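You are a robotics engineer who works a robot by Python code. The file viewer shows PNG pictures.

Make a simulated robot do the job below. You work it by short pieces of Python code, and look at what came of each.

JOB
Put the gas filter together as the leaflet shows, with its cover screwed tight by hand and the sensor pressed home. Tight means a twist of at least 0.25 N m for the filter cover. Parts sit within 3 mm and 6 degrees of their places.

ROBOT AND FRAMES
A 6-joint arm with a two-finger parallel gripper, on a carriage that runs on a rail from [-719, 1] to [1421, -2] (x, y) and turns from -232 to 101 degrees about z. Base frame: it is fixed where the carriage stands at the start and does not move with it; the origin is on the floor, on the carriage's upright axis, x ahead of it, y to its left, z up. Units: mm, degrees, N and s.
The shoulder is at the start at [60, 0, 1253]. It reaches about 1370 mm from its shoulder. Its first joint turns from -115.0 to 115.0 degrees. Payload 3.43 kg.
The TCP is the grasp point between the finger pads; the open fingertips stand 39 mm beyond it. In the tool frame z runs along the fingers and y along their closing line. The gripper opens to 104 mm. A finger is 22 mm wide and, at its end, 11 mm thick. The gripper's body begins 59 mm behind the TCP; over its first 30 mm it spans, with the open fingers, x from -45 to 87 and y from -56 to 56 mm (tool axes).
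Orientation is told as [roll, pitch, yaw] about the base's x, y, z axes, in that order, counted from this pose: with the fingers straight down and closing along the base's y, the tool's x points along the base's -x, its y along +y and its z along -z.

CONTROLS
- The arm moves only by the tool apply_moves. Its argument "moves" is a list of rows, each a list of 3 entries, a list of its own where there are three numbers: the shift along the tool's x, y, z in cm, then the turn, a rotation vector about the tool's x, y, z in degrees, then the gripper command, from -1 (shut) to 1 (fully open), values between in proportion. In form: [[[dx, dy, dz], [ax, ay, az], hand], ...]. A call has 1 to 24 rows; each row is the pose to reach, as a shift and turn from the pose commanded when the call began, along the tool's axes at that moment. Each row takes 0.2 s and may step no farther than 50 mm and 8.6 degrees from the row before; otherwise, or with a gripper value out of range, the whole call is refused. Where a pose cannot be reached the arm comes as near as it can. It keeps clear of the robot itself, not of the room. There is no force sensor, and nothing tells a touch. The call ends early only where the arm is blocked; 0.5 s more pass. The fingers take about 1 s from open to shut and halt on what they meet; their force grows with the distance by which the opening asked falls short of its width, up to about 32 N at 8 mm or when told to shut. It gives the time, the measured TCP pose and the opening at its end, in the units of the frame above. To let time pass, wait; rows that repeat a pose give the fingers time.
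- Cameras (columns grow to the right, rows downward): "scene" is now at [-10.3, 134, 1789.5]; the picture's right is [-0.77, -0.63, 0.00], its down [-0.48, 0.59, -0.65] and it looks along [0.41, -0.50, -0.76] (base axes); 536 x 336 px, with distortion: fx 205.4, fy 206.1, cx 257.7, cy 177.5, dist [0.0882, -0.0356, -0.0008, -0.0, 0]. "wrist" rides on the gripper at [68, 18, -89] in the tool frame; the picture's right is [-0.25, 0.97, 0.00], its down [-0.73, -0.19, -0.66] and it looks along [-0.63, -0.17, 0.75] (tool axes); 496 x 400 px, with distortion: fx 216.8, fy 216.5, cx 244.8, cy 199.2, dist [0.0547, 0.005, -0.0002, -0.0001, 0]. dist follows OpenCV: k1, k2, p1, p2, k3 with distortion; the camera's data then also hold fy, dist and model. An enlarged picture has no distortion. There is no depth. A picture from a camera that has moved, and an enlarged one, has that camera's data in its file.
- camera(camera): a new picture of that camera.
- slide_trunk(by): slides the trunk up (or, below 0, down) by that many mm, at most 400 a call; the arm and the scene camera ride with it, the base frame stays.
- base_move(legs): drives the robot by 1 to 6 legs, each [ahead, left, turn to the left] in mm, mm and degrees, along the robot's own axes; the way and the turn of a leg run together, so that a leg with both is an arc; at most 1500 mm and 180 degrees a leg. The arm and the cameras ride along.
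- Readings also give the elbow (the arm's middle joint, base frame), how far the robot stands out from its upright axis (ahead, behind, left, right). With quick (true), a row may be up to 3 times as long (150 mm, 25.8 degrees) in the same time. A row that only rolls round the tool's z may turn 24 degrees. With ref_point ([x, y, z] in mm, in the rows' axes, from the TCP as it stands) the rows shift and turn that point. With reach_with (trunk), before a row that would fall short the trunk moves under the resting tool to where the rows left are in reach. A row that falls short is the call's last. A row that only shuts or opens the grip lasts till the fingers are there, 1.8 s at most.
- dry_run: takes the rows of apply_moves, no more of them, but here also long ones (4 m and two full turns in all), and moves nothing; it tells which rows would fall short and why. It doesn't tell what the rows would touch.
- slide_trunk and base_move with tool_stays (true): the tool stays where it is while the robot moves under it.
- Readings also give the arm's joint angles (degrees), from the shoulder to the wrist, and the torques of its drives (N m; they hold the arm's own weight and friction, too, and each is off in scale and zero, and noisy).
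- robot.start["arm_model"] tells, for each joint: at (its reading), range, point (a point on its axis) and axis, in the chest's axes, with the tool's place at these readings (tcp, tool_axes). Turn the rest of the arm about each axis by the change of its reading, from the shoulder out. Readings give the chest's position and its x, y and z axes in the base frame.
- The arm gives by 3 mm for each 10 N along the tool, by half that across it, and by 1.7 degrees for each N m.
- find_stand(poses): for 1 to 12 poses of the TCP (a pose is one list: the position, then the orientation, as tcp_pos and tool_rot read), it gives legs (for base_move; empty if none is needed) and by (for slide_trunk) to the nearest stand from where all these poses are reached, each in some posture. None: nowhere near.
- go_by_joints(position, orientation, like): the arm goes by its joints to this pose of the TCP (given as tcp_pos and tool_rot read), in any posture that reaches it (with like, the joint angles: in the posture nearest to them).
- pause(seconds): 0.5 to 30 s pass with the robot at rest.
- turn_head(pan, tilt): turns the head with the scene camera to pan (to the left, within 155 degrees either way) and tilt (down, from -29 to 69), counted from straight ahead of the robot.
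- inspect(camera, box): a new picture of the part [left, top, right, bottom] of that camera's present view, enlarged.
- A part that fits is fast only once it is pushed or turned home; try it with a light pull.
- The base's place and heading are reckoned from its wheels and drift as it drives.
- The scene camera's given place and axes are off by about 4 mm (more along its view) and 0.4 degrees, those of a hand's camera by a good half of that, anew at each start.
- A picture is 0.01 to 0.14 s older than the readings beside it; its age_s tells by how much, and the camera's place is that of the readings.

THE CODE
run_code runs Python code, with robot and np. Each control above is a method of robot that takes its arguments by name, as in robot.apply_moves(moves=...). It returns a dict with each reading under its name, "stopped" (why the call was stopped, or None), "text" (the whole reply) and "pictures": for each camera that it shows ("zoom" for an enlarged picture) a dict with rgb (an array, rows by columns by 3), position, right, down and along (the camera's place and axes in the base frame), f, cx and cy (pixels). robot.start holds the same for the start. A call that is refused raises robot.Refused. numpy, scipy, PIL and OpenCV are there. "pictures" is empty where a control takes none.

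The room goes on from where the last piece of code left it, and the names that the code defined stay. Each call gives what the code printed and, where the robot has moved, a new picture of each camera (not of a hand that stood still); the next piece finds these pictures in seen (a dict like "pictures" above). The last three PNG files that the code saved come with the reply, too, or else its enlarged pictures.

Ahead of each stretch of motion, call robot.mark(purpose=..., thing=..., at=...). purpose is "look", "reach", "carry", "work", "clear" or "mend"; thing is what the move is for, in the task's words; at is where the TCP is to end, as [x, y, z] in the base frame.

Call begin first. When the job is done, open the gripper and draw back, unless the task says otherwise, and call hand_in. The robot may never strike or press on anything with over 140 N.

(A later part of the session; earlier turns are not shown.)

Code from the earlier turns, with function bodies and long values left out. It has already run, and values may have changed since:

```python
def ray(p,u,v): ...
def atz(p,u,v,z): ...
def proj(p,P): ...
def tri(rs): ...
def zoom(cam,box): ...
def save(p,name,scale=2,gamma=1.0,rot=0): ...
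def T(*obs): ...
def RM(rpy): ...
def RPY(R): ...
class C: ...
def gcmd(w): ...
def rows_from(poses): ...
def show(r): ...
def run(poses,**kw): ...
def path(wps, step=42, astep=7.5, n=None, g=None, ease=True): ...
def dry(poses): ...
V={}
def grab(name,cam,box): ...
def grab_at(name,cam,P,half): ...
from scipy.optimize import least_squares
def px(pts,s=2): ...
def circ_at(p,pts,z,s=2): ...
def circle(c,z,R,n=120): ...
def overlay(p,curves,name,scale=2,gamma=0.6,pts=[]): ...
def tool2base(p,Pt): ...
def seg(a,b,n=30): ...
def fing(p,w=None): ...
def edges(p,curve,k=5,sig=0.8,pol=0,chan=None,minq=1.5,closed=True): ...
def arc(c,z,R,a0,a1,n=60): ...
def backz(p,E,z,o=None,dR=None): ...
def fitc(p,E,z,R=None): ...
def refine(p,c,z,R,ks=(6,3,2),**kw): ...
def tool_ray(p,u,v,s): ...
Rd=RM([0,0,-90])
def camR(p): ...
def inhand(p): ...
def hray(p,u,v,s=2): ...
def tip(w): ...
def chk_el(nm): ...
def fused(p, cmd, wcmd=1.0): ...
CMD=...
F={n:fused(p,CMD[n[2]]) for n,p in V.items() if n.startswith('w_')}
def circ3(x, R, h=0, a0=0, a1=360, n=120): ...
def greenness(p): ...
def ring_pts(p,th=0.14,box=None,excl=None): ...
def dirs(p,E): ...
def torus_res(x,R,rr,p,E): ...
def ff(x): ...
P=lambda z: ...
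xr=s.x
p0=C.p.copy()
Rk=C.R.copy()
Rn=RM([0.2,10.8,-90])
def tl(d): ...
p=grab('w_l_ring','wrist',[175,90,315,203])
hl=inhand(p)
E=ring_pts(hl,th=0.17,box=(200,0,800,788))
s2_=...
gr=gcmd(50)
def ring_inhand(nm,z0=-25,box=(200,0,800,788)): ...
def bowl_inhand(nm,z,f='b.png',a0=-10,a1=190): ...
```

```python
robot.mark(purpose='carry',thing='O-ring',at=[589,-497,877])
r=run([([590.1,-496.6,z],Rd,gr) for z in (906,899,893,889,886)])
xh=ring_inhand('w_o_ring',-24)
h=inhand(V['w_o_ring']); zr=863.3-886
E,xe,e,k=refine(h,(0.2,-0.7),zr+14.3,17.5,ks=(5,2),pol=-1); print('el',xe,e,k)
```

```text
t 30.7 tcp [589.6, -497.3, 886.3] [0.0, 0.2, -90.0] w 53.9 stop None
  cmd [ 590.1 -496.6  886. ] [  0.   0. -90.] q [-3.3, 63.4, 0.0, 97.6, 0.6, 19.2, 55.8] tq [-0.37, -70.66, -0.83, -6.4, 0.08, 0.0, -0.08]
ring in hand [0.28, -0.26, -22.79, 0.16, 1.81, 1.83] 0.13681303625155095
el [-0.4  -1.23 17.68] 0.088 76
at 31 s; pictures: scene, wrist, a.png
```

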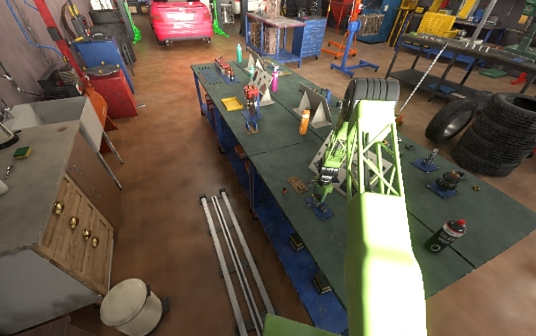

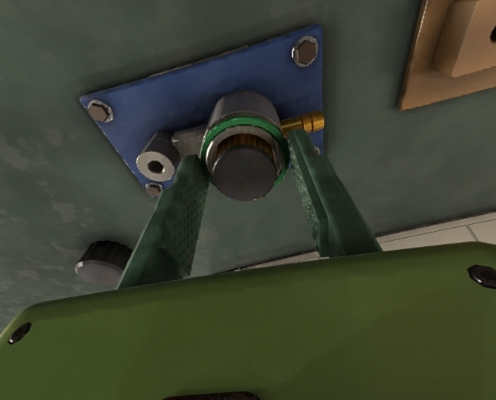

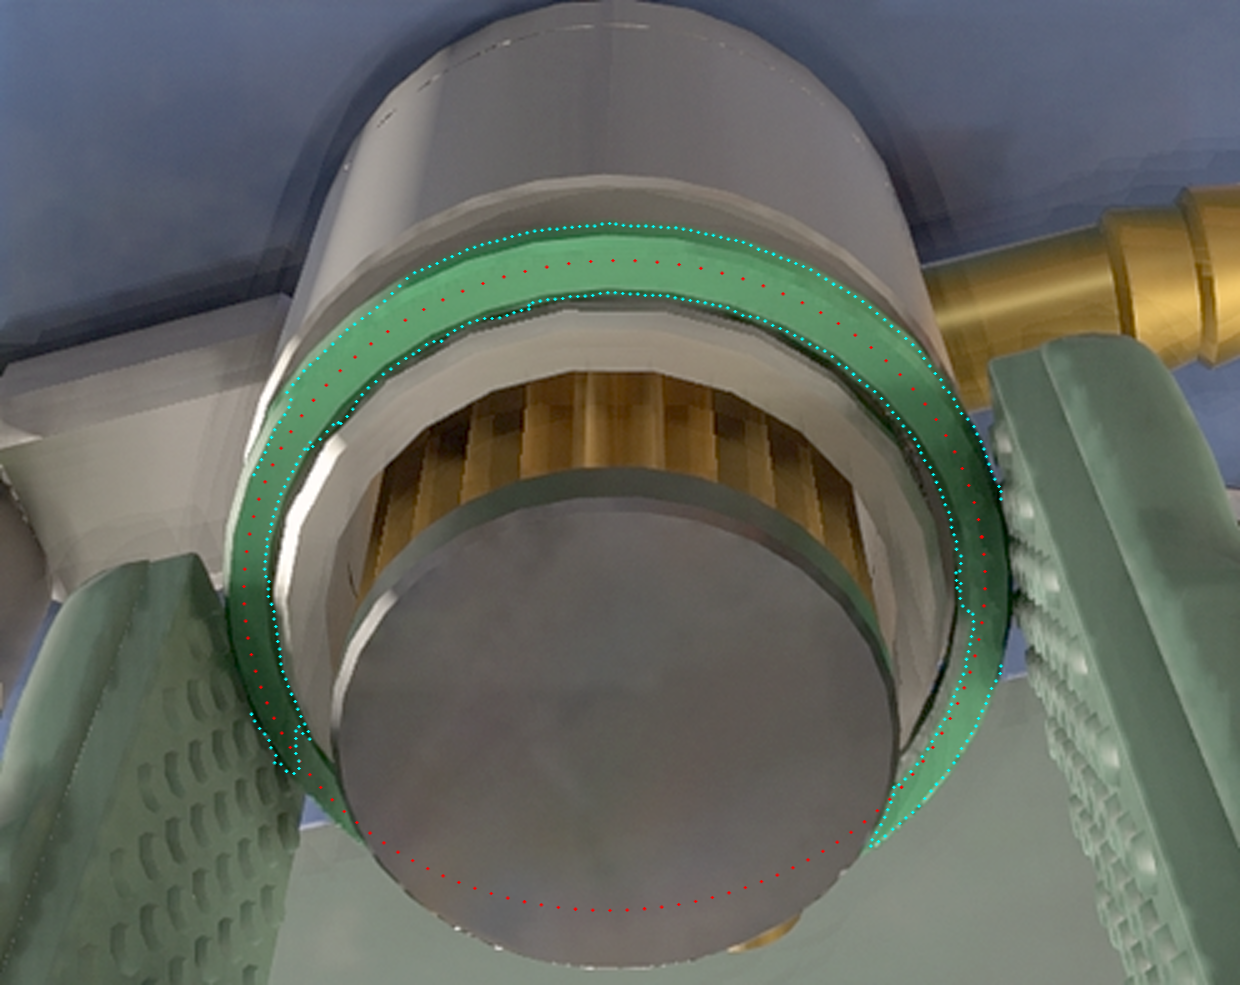

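```python
r=run([([589.9,-496.8,z],Rd,gr) for z in (883,880,878,876.5)])
xh=ring_inhand('w_p_ring',-24)
save(grab_at('s_p','scene',[589,-497,850],30),'b.png',3,0.6)
grab('w_p_sock','wrist',[100,135,200,215]); grab('w_p_cov','wrist',[50,235,150,315]);
```

```text
t 31.7 tcp [588.7, -497.5, 877.3] [-0.1, 0.3, -90.0] w 53.9 stop None
  cmd [ 589.9 -496.8  876.5] [  0.   0. -90.] q [-3.2, 64.0, 0.0, 97.3, 0.5, 18.9, 55.8] tq [0.05, -66.01, -0.64, -5.14, -0.01, -0.08, -0.12]
ring in hand [0.26, -0.75, -24.27, 0.16, 0.35, 1.88] 0.09439965667156769
at 32 s; pictures: scene, wrist, a.png, b.png
```

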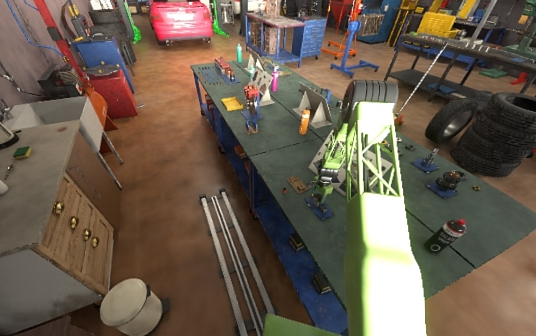

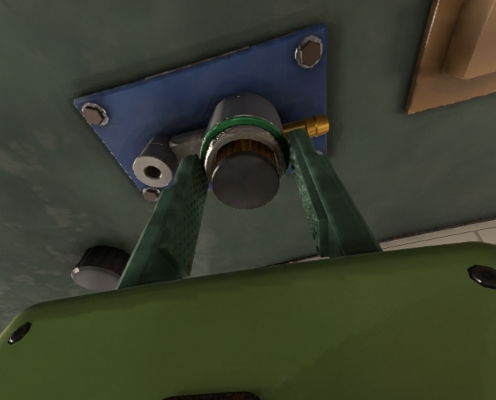

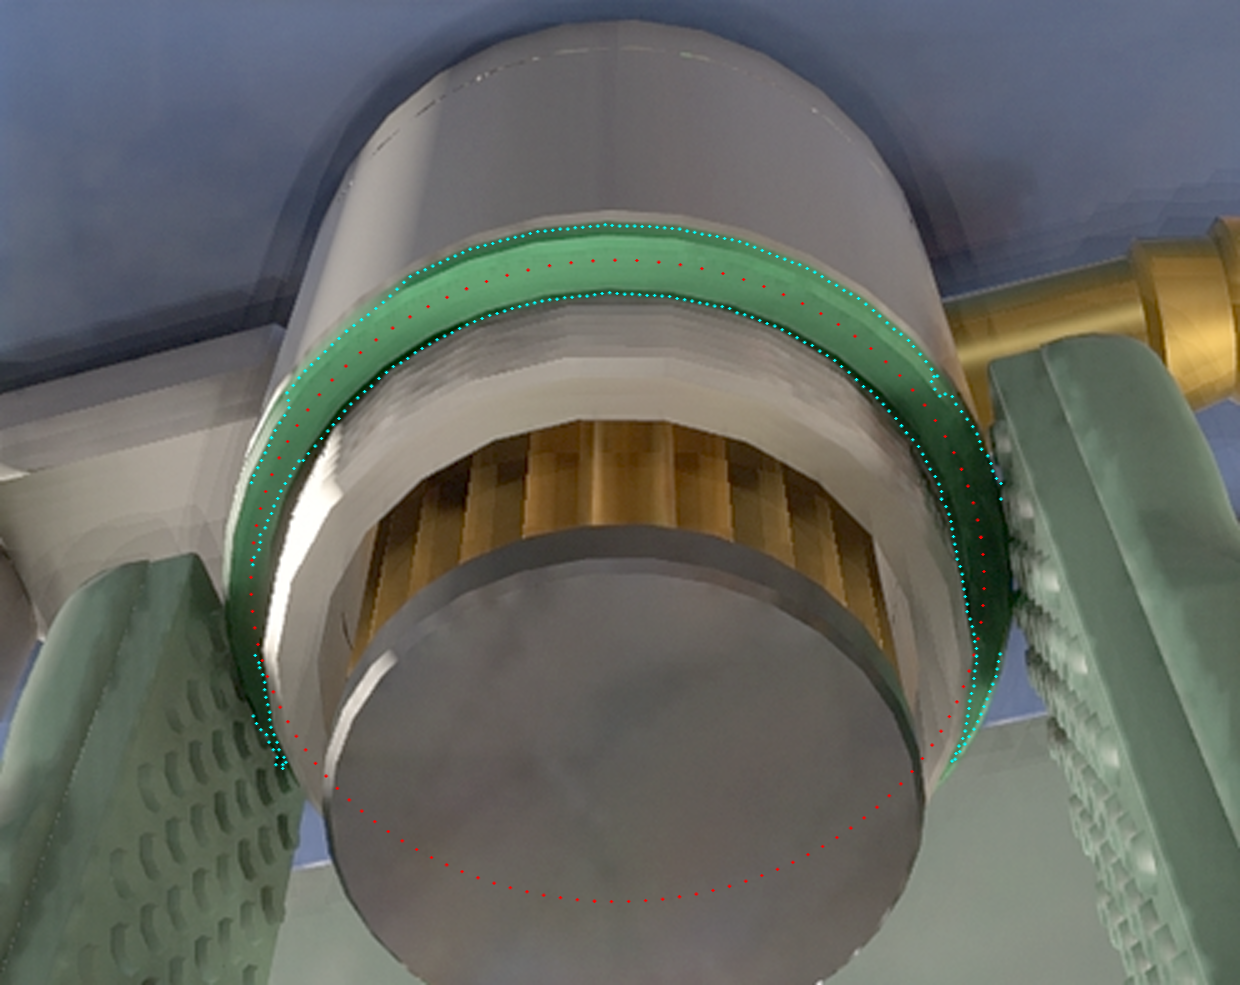

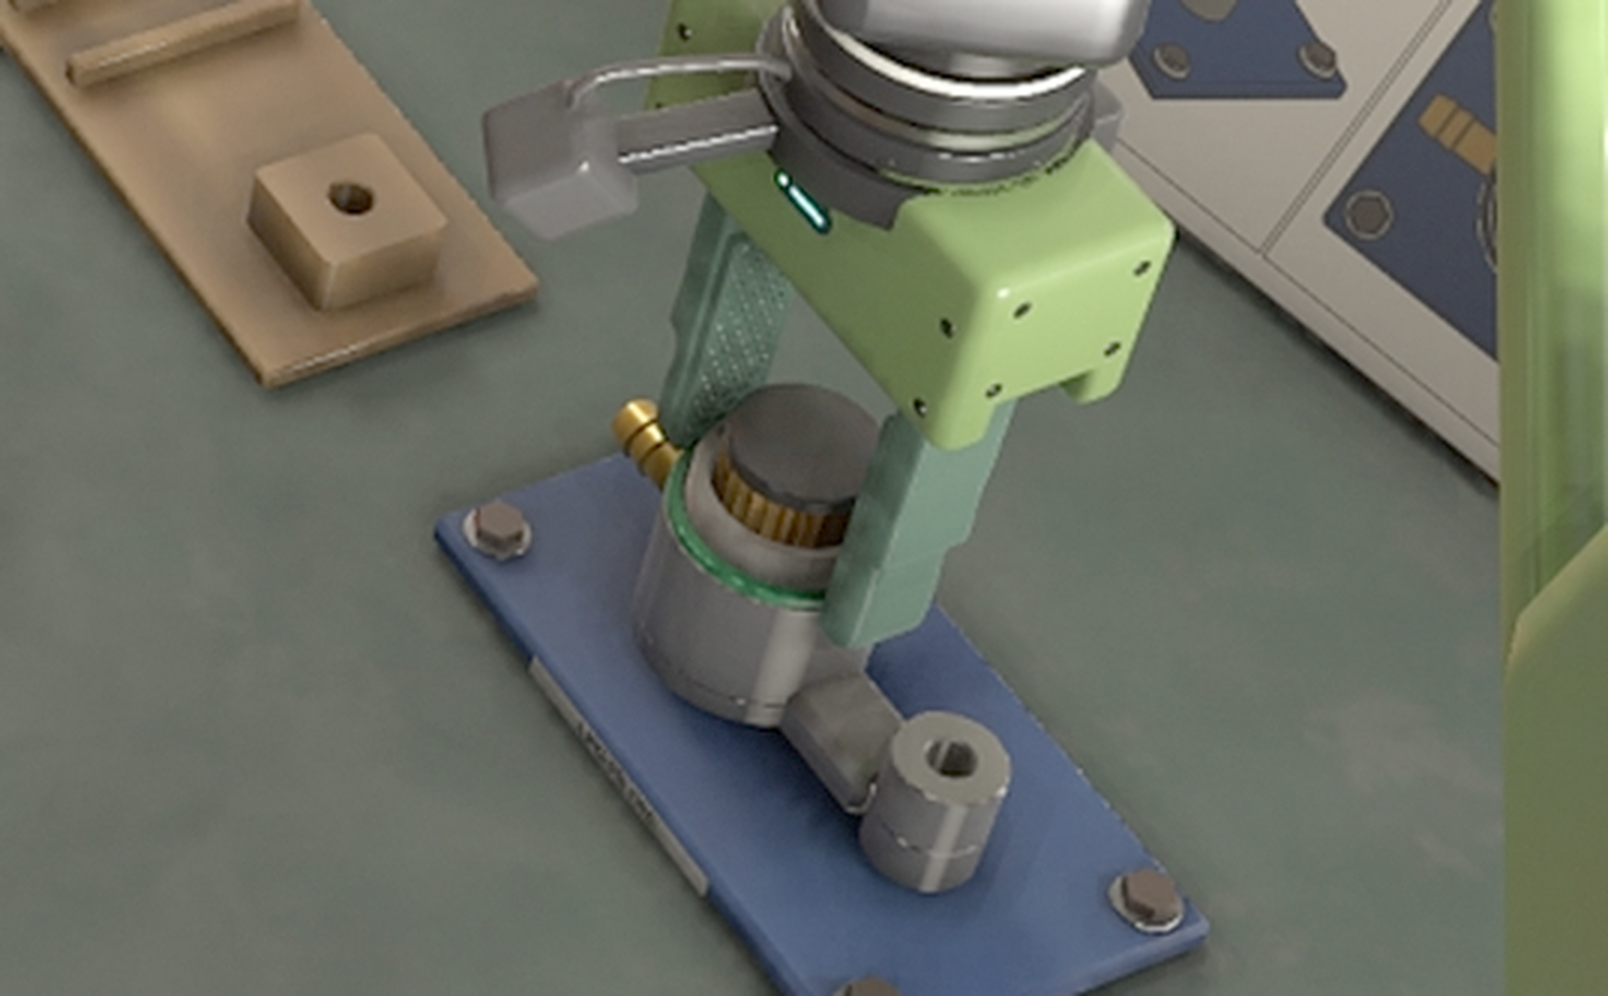

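```python
F['w_k_cov']=fused(V['w_k_cov'],None)
cov_g=[(224,468),(240,425),(290,395),(360,385),(450,398),(540,438),(610,492),(642,555),(625,605),(560,635),(470,636),(380,613),(290,565),(243,520)]
for z in (825,830,835,840): print(z,circ_at(F['w_g_cov'],cov_g,z))
c0,R0_,_=circ_at(F['w_g_cov'],cov_g,832)
overlay(F['w_k_cov'],[circle(c0,832,R0_)],'a.png'); overlay(F['w_g_cov'],[circle(c0,832,R0_),circle(c0,802,R0_+3)],'b.png',gamma=0.5)
overlay(F['w_a_cov'],[circle(c0,832,R0_),circle(c0,802,R0_+3)],'c.png',gamma=0.5)
```

```text
825 (array([ 367.42, -632.73]), np.float64(24.69), np.float64(0.39))
830 (array([ 373.16, -627.92]), np.float64(24.1), np.float64(0.38))
835 (array([ 378.89, -623.1 ]), np.float64(23.51), np.float64(0.37))
840 (array([ 384.62, -618.29]), np.float64(22.92), np.float64(0.37))
at 32 s; pictures: a.png, b.png, c.png
```

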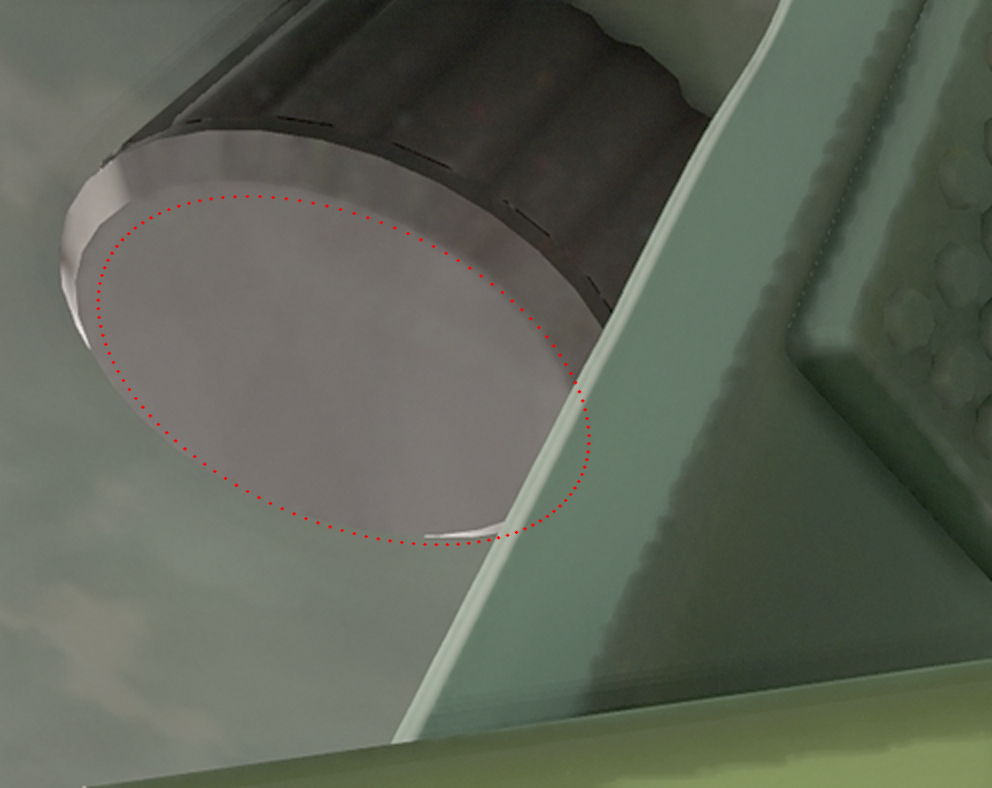

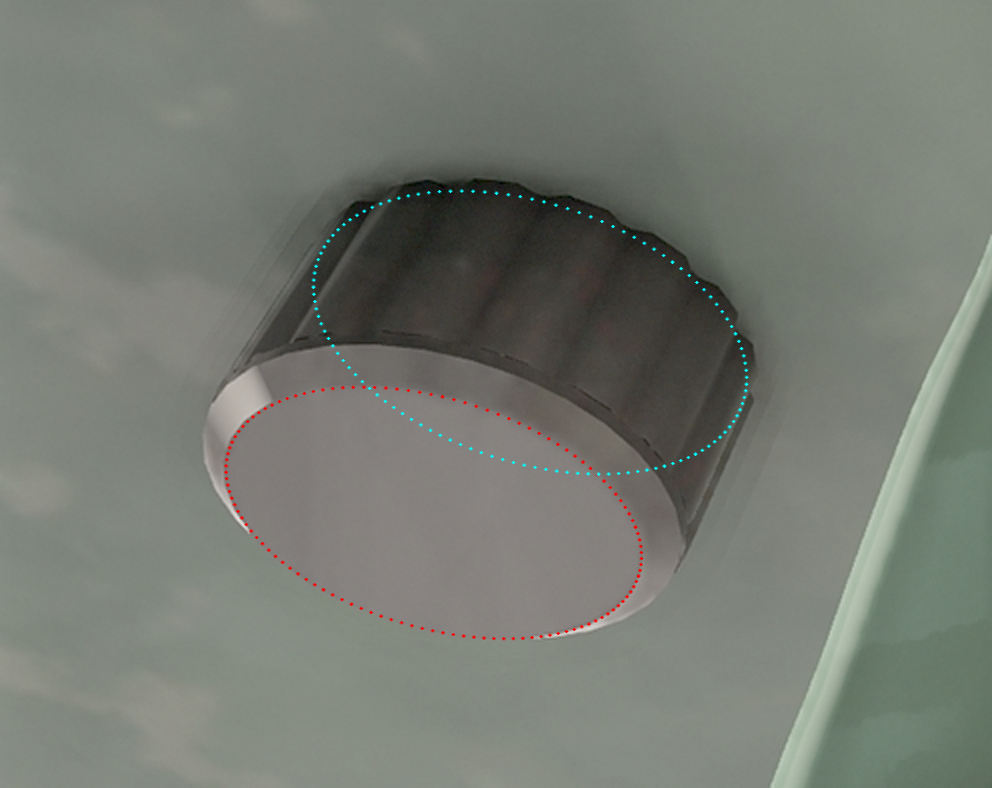

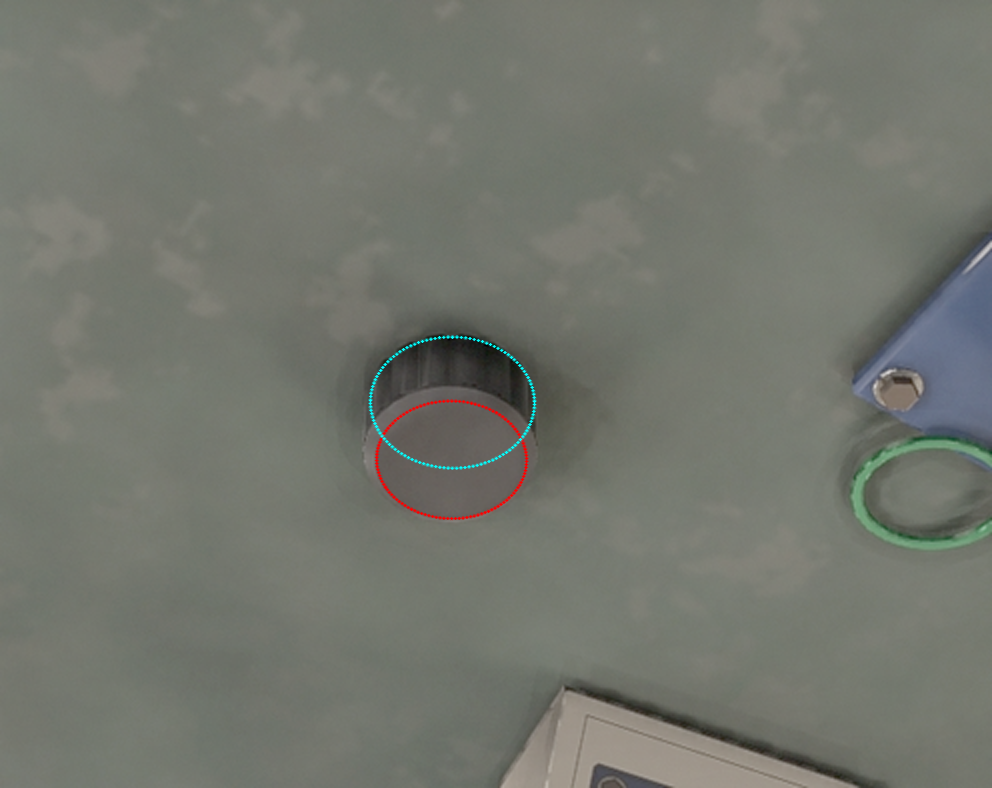

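```python
robot.mark(purpose='clear',thing='O-ring',at=[589,-497,915])
P=lambda z:[589.9,-496.8,z]
r=run([(P(877.3),Rd,gcmd(58)),(P(879),Rd,gcmd(63)),(P(888),Rd,gcmd(66)),(P(903),Rd,gcmd(68)),(P(916),Rd,gcmd(70))])
save(grab_at('w_q','wrist',[589,-497,860],55),'b.png',2,0.6); CMD['q']=tuple(C.p); grab_at('w_q_sock','wrist',[521,-499,835],42)
robot.mark(purpose='reach',thing='filter cover',at=[375.5,-626,885])
ps=path([([520,-540,925],[0,0,-55]),([377,-625.5,885],[0,0,20])],step=30,astep=7.8,g=gcmd(76))
dry(ps); r=run(ps); CMD['r']=tuple(C.p)
p=grab_at('w_r_cov','wrist',[375.5,-626,825],62); h=inhand(p)
E,xe,e,k=refine(h,(0,0),-53,23.8,ks=(8,3,2),pol=0); print(xe,e,k)
overlay(h,[circle(xe[:2],-53,xe[2]),circle(xe[:2],-84,27.3)],'a.png',2.5,0.5)
```

```text
t 33.4 tcp [588.8, -497.3, 915.9] [0.0, 0.2, -90.0] w 70.1 stop None
  cmd [ 589.9 -496.8  916. ] [  0.   0. -90.] q [-3.2, 61.2, 0.0, 98.4, 0.4, 20.5, 55.9] tq [-0.29, -69.94, -1.0, -6.88, 0.09, 0.23, -0.09]
every row is in reach
t 37.3 tcp [375.7, -625.7, 886.1] [0.1, 0.1, 19.8] w 75.6 stop None
  cmd [ 377.  -625.5  885. ] [ 0.  0. 20.] q [13.9, 61.3, 0.0, 107.8, -0.6, 11.1, -70.3] tq [-0.47, -66.48, -0.7, -4.07, 0.02, 0.07, -0.13]
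[ 0.26 -0.3  24.91] 0.151 49
at 37 s; pictures: scene, wrist, b.png, a.png
```

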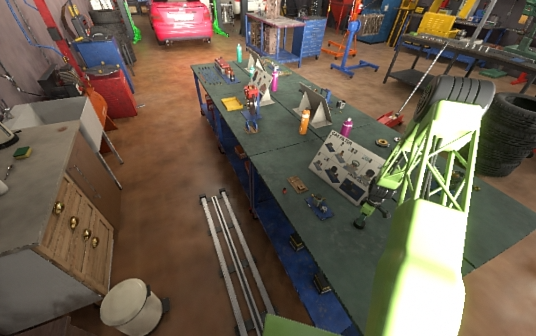

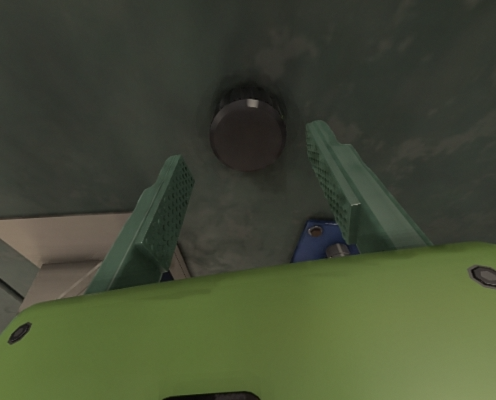

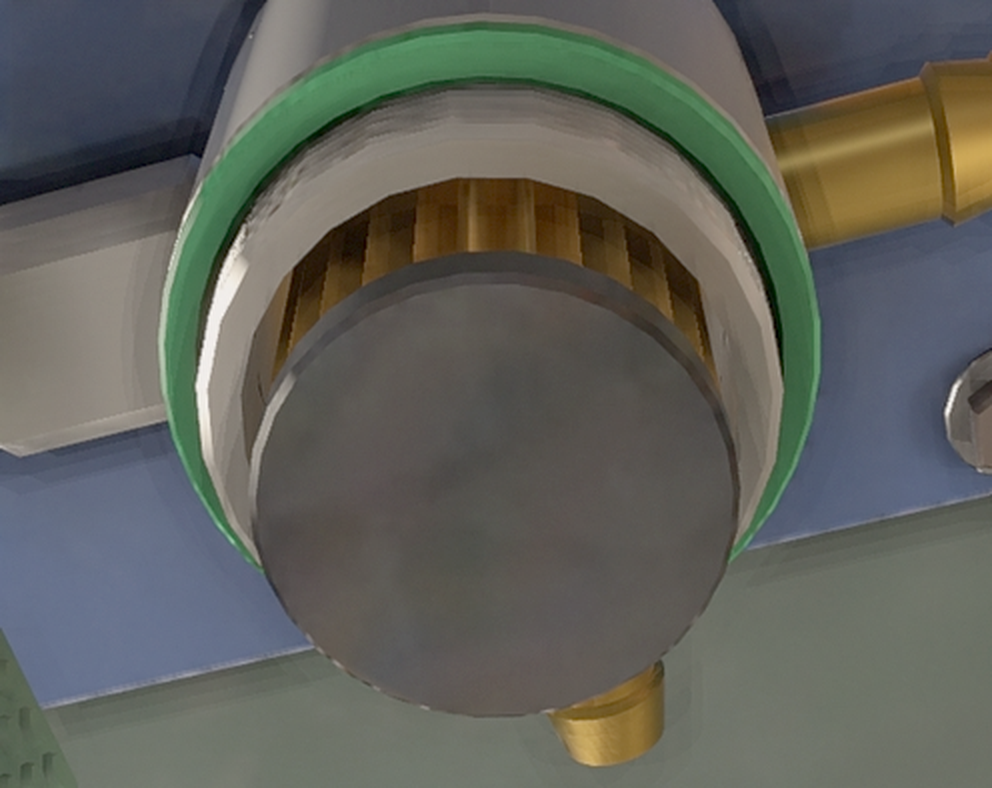

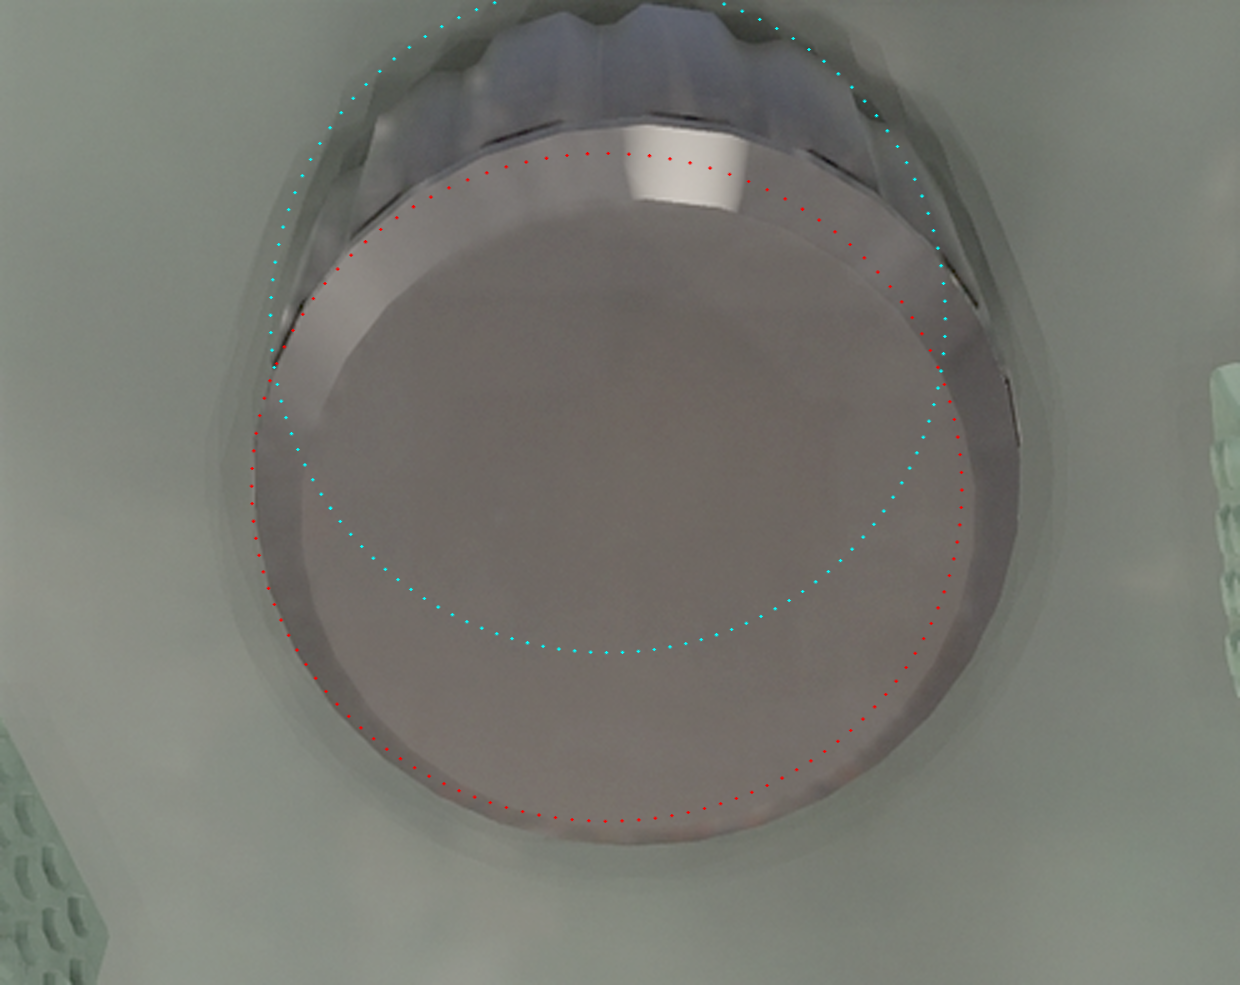

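```python
cov_o=[(254,480),(275,365),(350,242),(480,155),(640,125),(800,155),(930,250),(1005,385),(1019,500),(985,635),(900,742),(765,820),(630,844),(480,808),(360,730),(282,615)]
cov_i=[(302,520),(320,420),(390,300),(500,225),(640,200),(740,212),(880,290),(955,410),(975,510),(945,640)]
for z in (-55,-57,-59): print(z,circ_at(h,cov_o,z,2.5),circ_at(h,cov_i,z+3,2.5))
c,Rr,_=circ_at(h,cov_o,-57,2.5)
E,xe,e,k=refine(h,c,-57,Rr,ks=(2,2),pol=0,minq=0.8); print(xe,e,k)
# same edges in the earlier view
Eg=edges(F['w_g_cov'],arc((375.5,-626),829,27,-60,130),k=4,pol=0)
fr_=fused(V['w_r_cov'],CMD['r'],0.5)
for z in (826,828,830,832): print(z,fitc(F['w_g_cov'],Eg,z),fitc(fr_,E,z))
overlay(h,[circle(xe[:2],-57,xe[2]),circle(xe[:2],-85,27.3),circle(xe[:2],-54,24)],'a.png',2.5,0.5)
```

```text
-55 (array([ 2.12, -1.85]), np.float64(27.18), np.float64(0.13)) (array([ 2.15, -1.95]), np.float64(23.59), np.float64(0.09))
-57 (array([ 1.9 , -2.78]), np.float64(27.56), np.float64(0.13)) (array([ 1.93, -2.9 ]), np.float64(23.92), np.float64(0.09))
-59 (array([ 1.67, -3.72]), np.float64(27.93), np.float64(0.13)) (array([ 1.7 , -3.86]), np.float64(24.25), np.float64(0.1))
[ 1.8  -2.99 27.61] 0.059 120
826 (array([ 372.13, -628.64,   28.01]), np.float64(0.037), 60) (array([ 378.72, -623.65,   28.04]), np.float64(0.052), 120)
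828 (array([ 374.39, -626.75,   27.75]), np.float64(0.036), 60) (array([ 377.77, -623.76,   27.66]), np.float64(0.051), 120)
830 (array([ 376.65, -624.85,   27.48]), np.float64(0.036), 60) (array([ 376.82, -623.88,   27.29]), np.float64(0.051), 120)
832 (array([ 378.91, -622.96,   27.21]), np.float64(0.036), 60) (array([ 375.86, -623.99,   26.91]), np.float64(0.05), 120)
at 37 s; pictures: a.png
```

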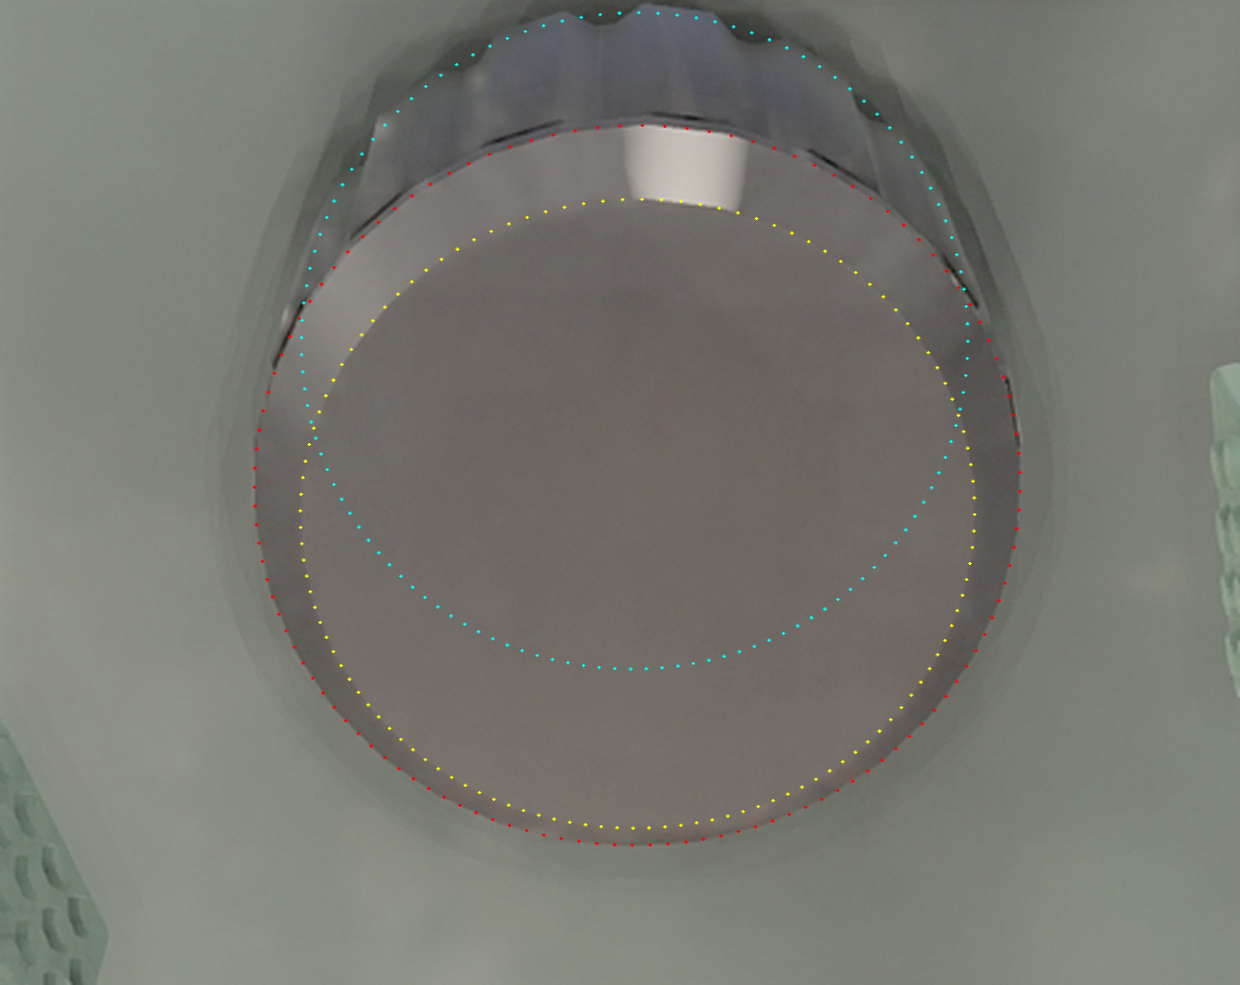

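```python
robot.mark(purpose='reach',thing='filter cover',at=[377,-624,837])
p0=C.p.copy(); Rk=C.R.copy()
r=run([(tl([-1.0,0.8,9]),Rk,gcmd(72)),(tl([-2.2,1.7,24]),Rk,gcmd(68)),(tl([-2.5,1.9,39]),Rk,gcmd(66)),(tl([-2.5,1.9,48.5]),Rk,gcmd(66)),(tl([-2.5,1.9,48.5]),Rk,-1)])
def cov_inhand(nm,z=-7.5,c=(0,0),f='a.png'):
    p=grab(nm,'wrist',[170,100,320,221]); h=inhand(p)
    E,xe,e,k=refine(h,c,z,27.4,ks=(4,2,2),pol=0,minq=0.8); print('cover',xe,e,k)
    overlay(h,[circle(xe[:2],z,xe[2]),circle(xe[:2],z-28.3,27.6),circle(xe[:2],z+3,xe[2]-3.6)],f,2.5,0.5); return xe
xc=cov_inhand('w_s_cov')
```

```text
t 39.3 tcp [379.1, -623.2, 836.2] [0.1, 0.1, 20.0] w 55.1 stop None
  cmd [ 378.7 -622.9  836.5] [ 0.  0. 20.] q [13.7, 65.2, 0.0, 106.4, -0.2, 8.4, -70.5] tq [0.15, -68.3, -1.01, -3.79, -0.01, 0.2, -0.08]
cover [ 0.18  0.03 27.58] 0.071 120
at 39 s; pictures: scene, wrist, a.png
```

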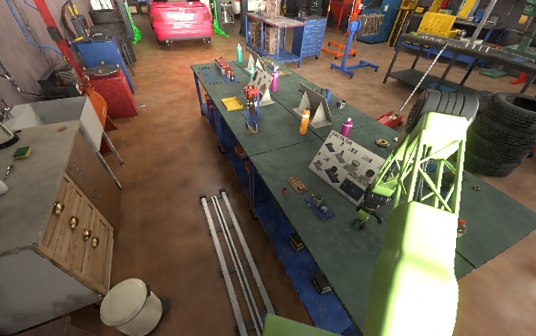

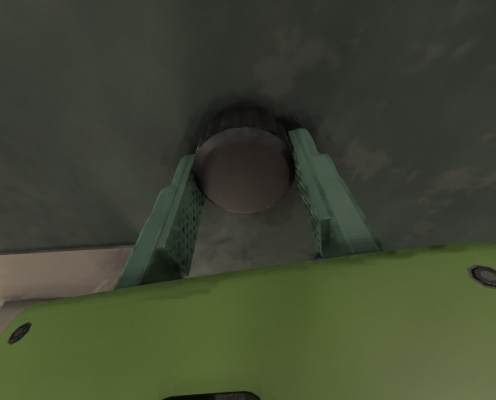

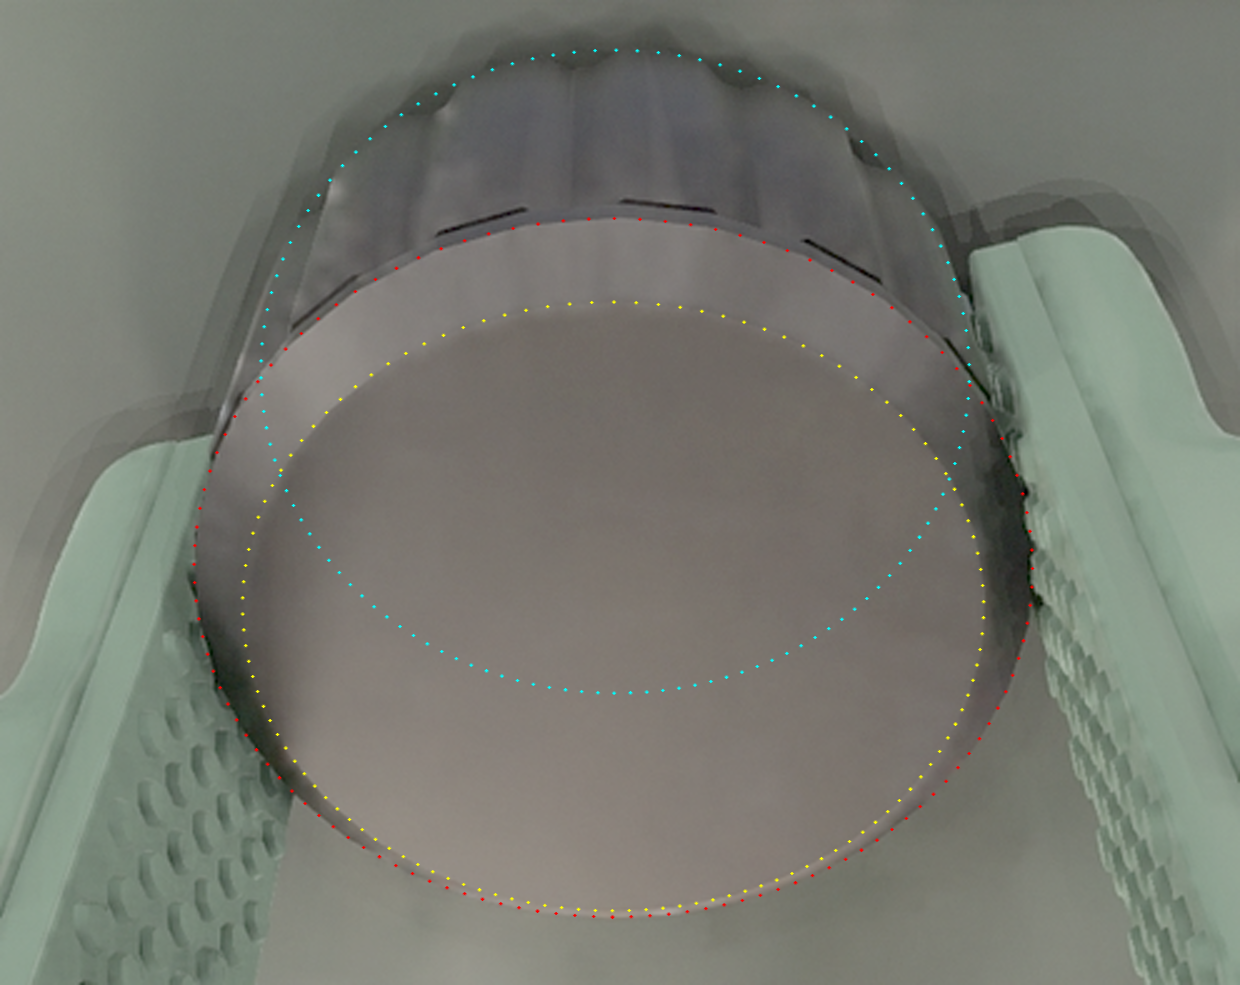

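```python
robot.mark(purpose='carry',thing='filter cover',at=[589,-498,922])
ps=path([([392,-615,880],[0,0,32]),([490,-557,928],[0,0,76]),([575,-506,931],[0,0,118]),([590,-497.3,922],[0,0,126])],step=28,astep=7.6)
print(len(ps)); dry(ps); r=run(ps); CMD['t']=tuple(C.p)
xc=cov_inhand('w_t_cov',f='b.png')
p=grab('w_t','wrist',[185,60,305,157]); h=inhand(p); zr=863.3-922
overlay(h,[circle((0,0),zr,19.3),circle((0,0),zr-12.5,26.8),circle((0,0),zr-47.5,26.8),circle(xc[:2],-35.3,27.6)],'a.png',2.5)
save(grab_at('s_t','scene',[589,-497,870],30),'c.png',3,0.6); grab('w_t_plate','wrist',[90,0,400,250]);
```

```text
17
every row is in reach
t 43.2 tcp [589.4, -497.7, 920.7] [0.2, -0.1, 126.0] w 55.1 stop None
  cmd [ 590.  -497.3  922. ] [  0.   0. 126.] q [-3.3, 60.8, 0.0, 98.4, -0.6, 21.0, -159.1] tq [0.08, -70.8, -0.74, -6.54, 0.09, 0.04, -0.13]
cover [ 0.24  0.34 27.36] 0.145 120
at 43 s; pictures: scene, wrist, b.png, a.png, c.png
```

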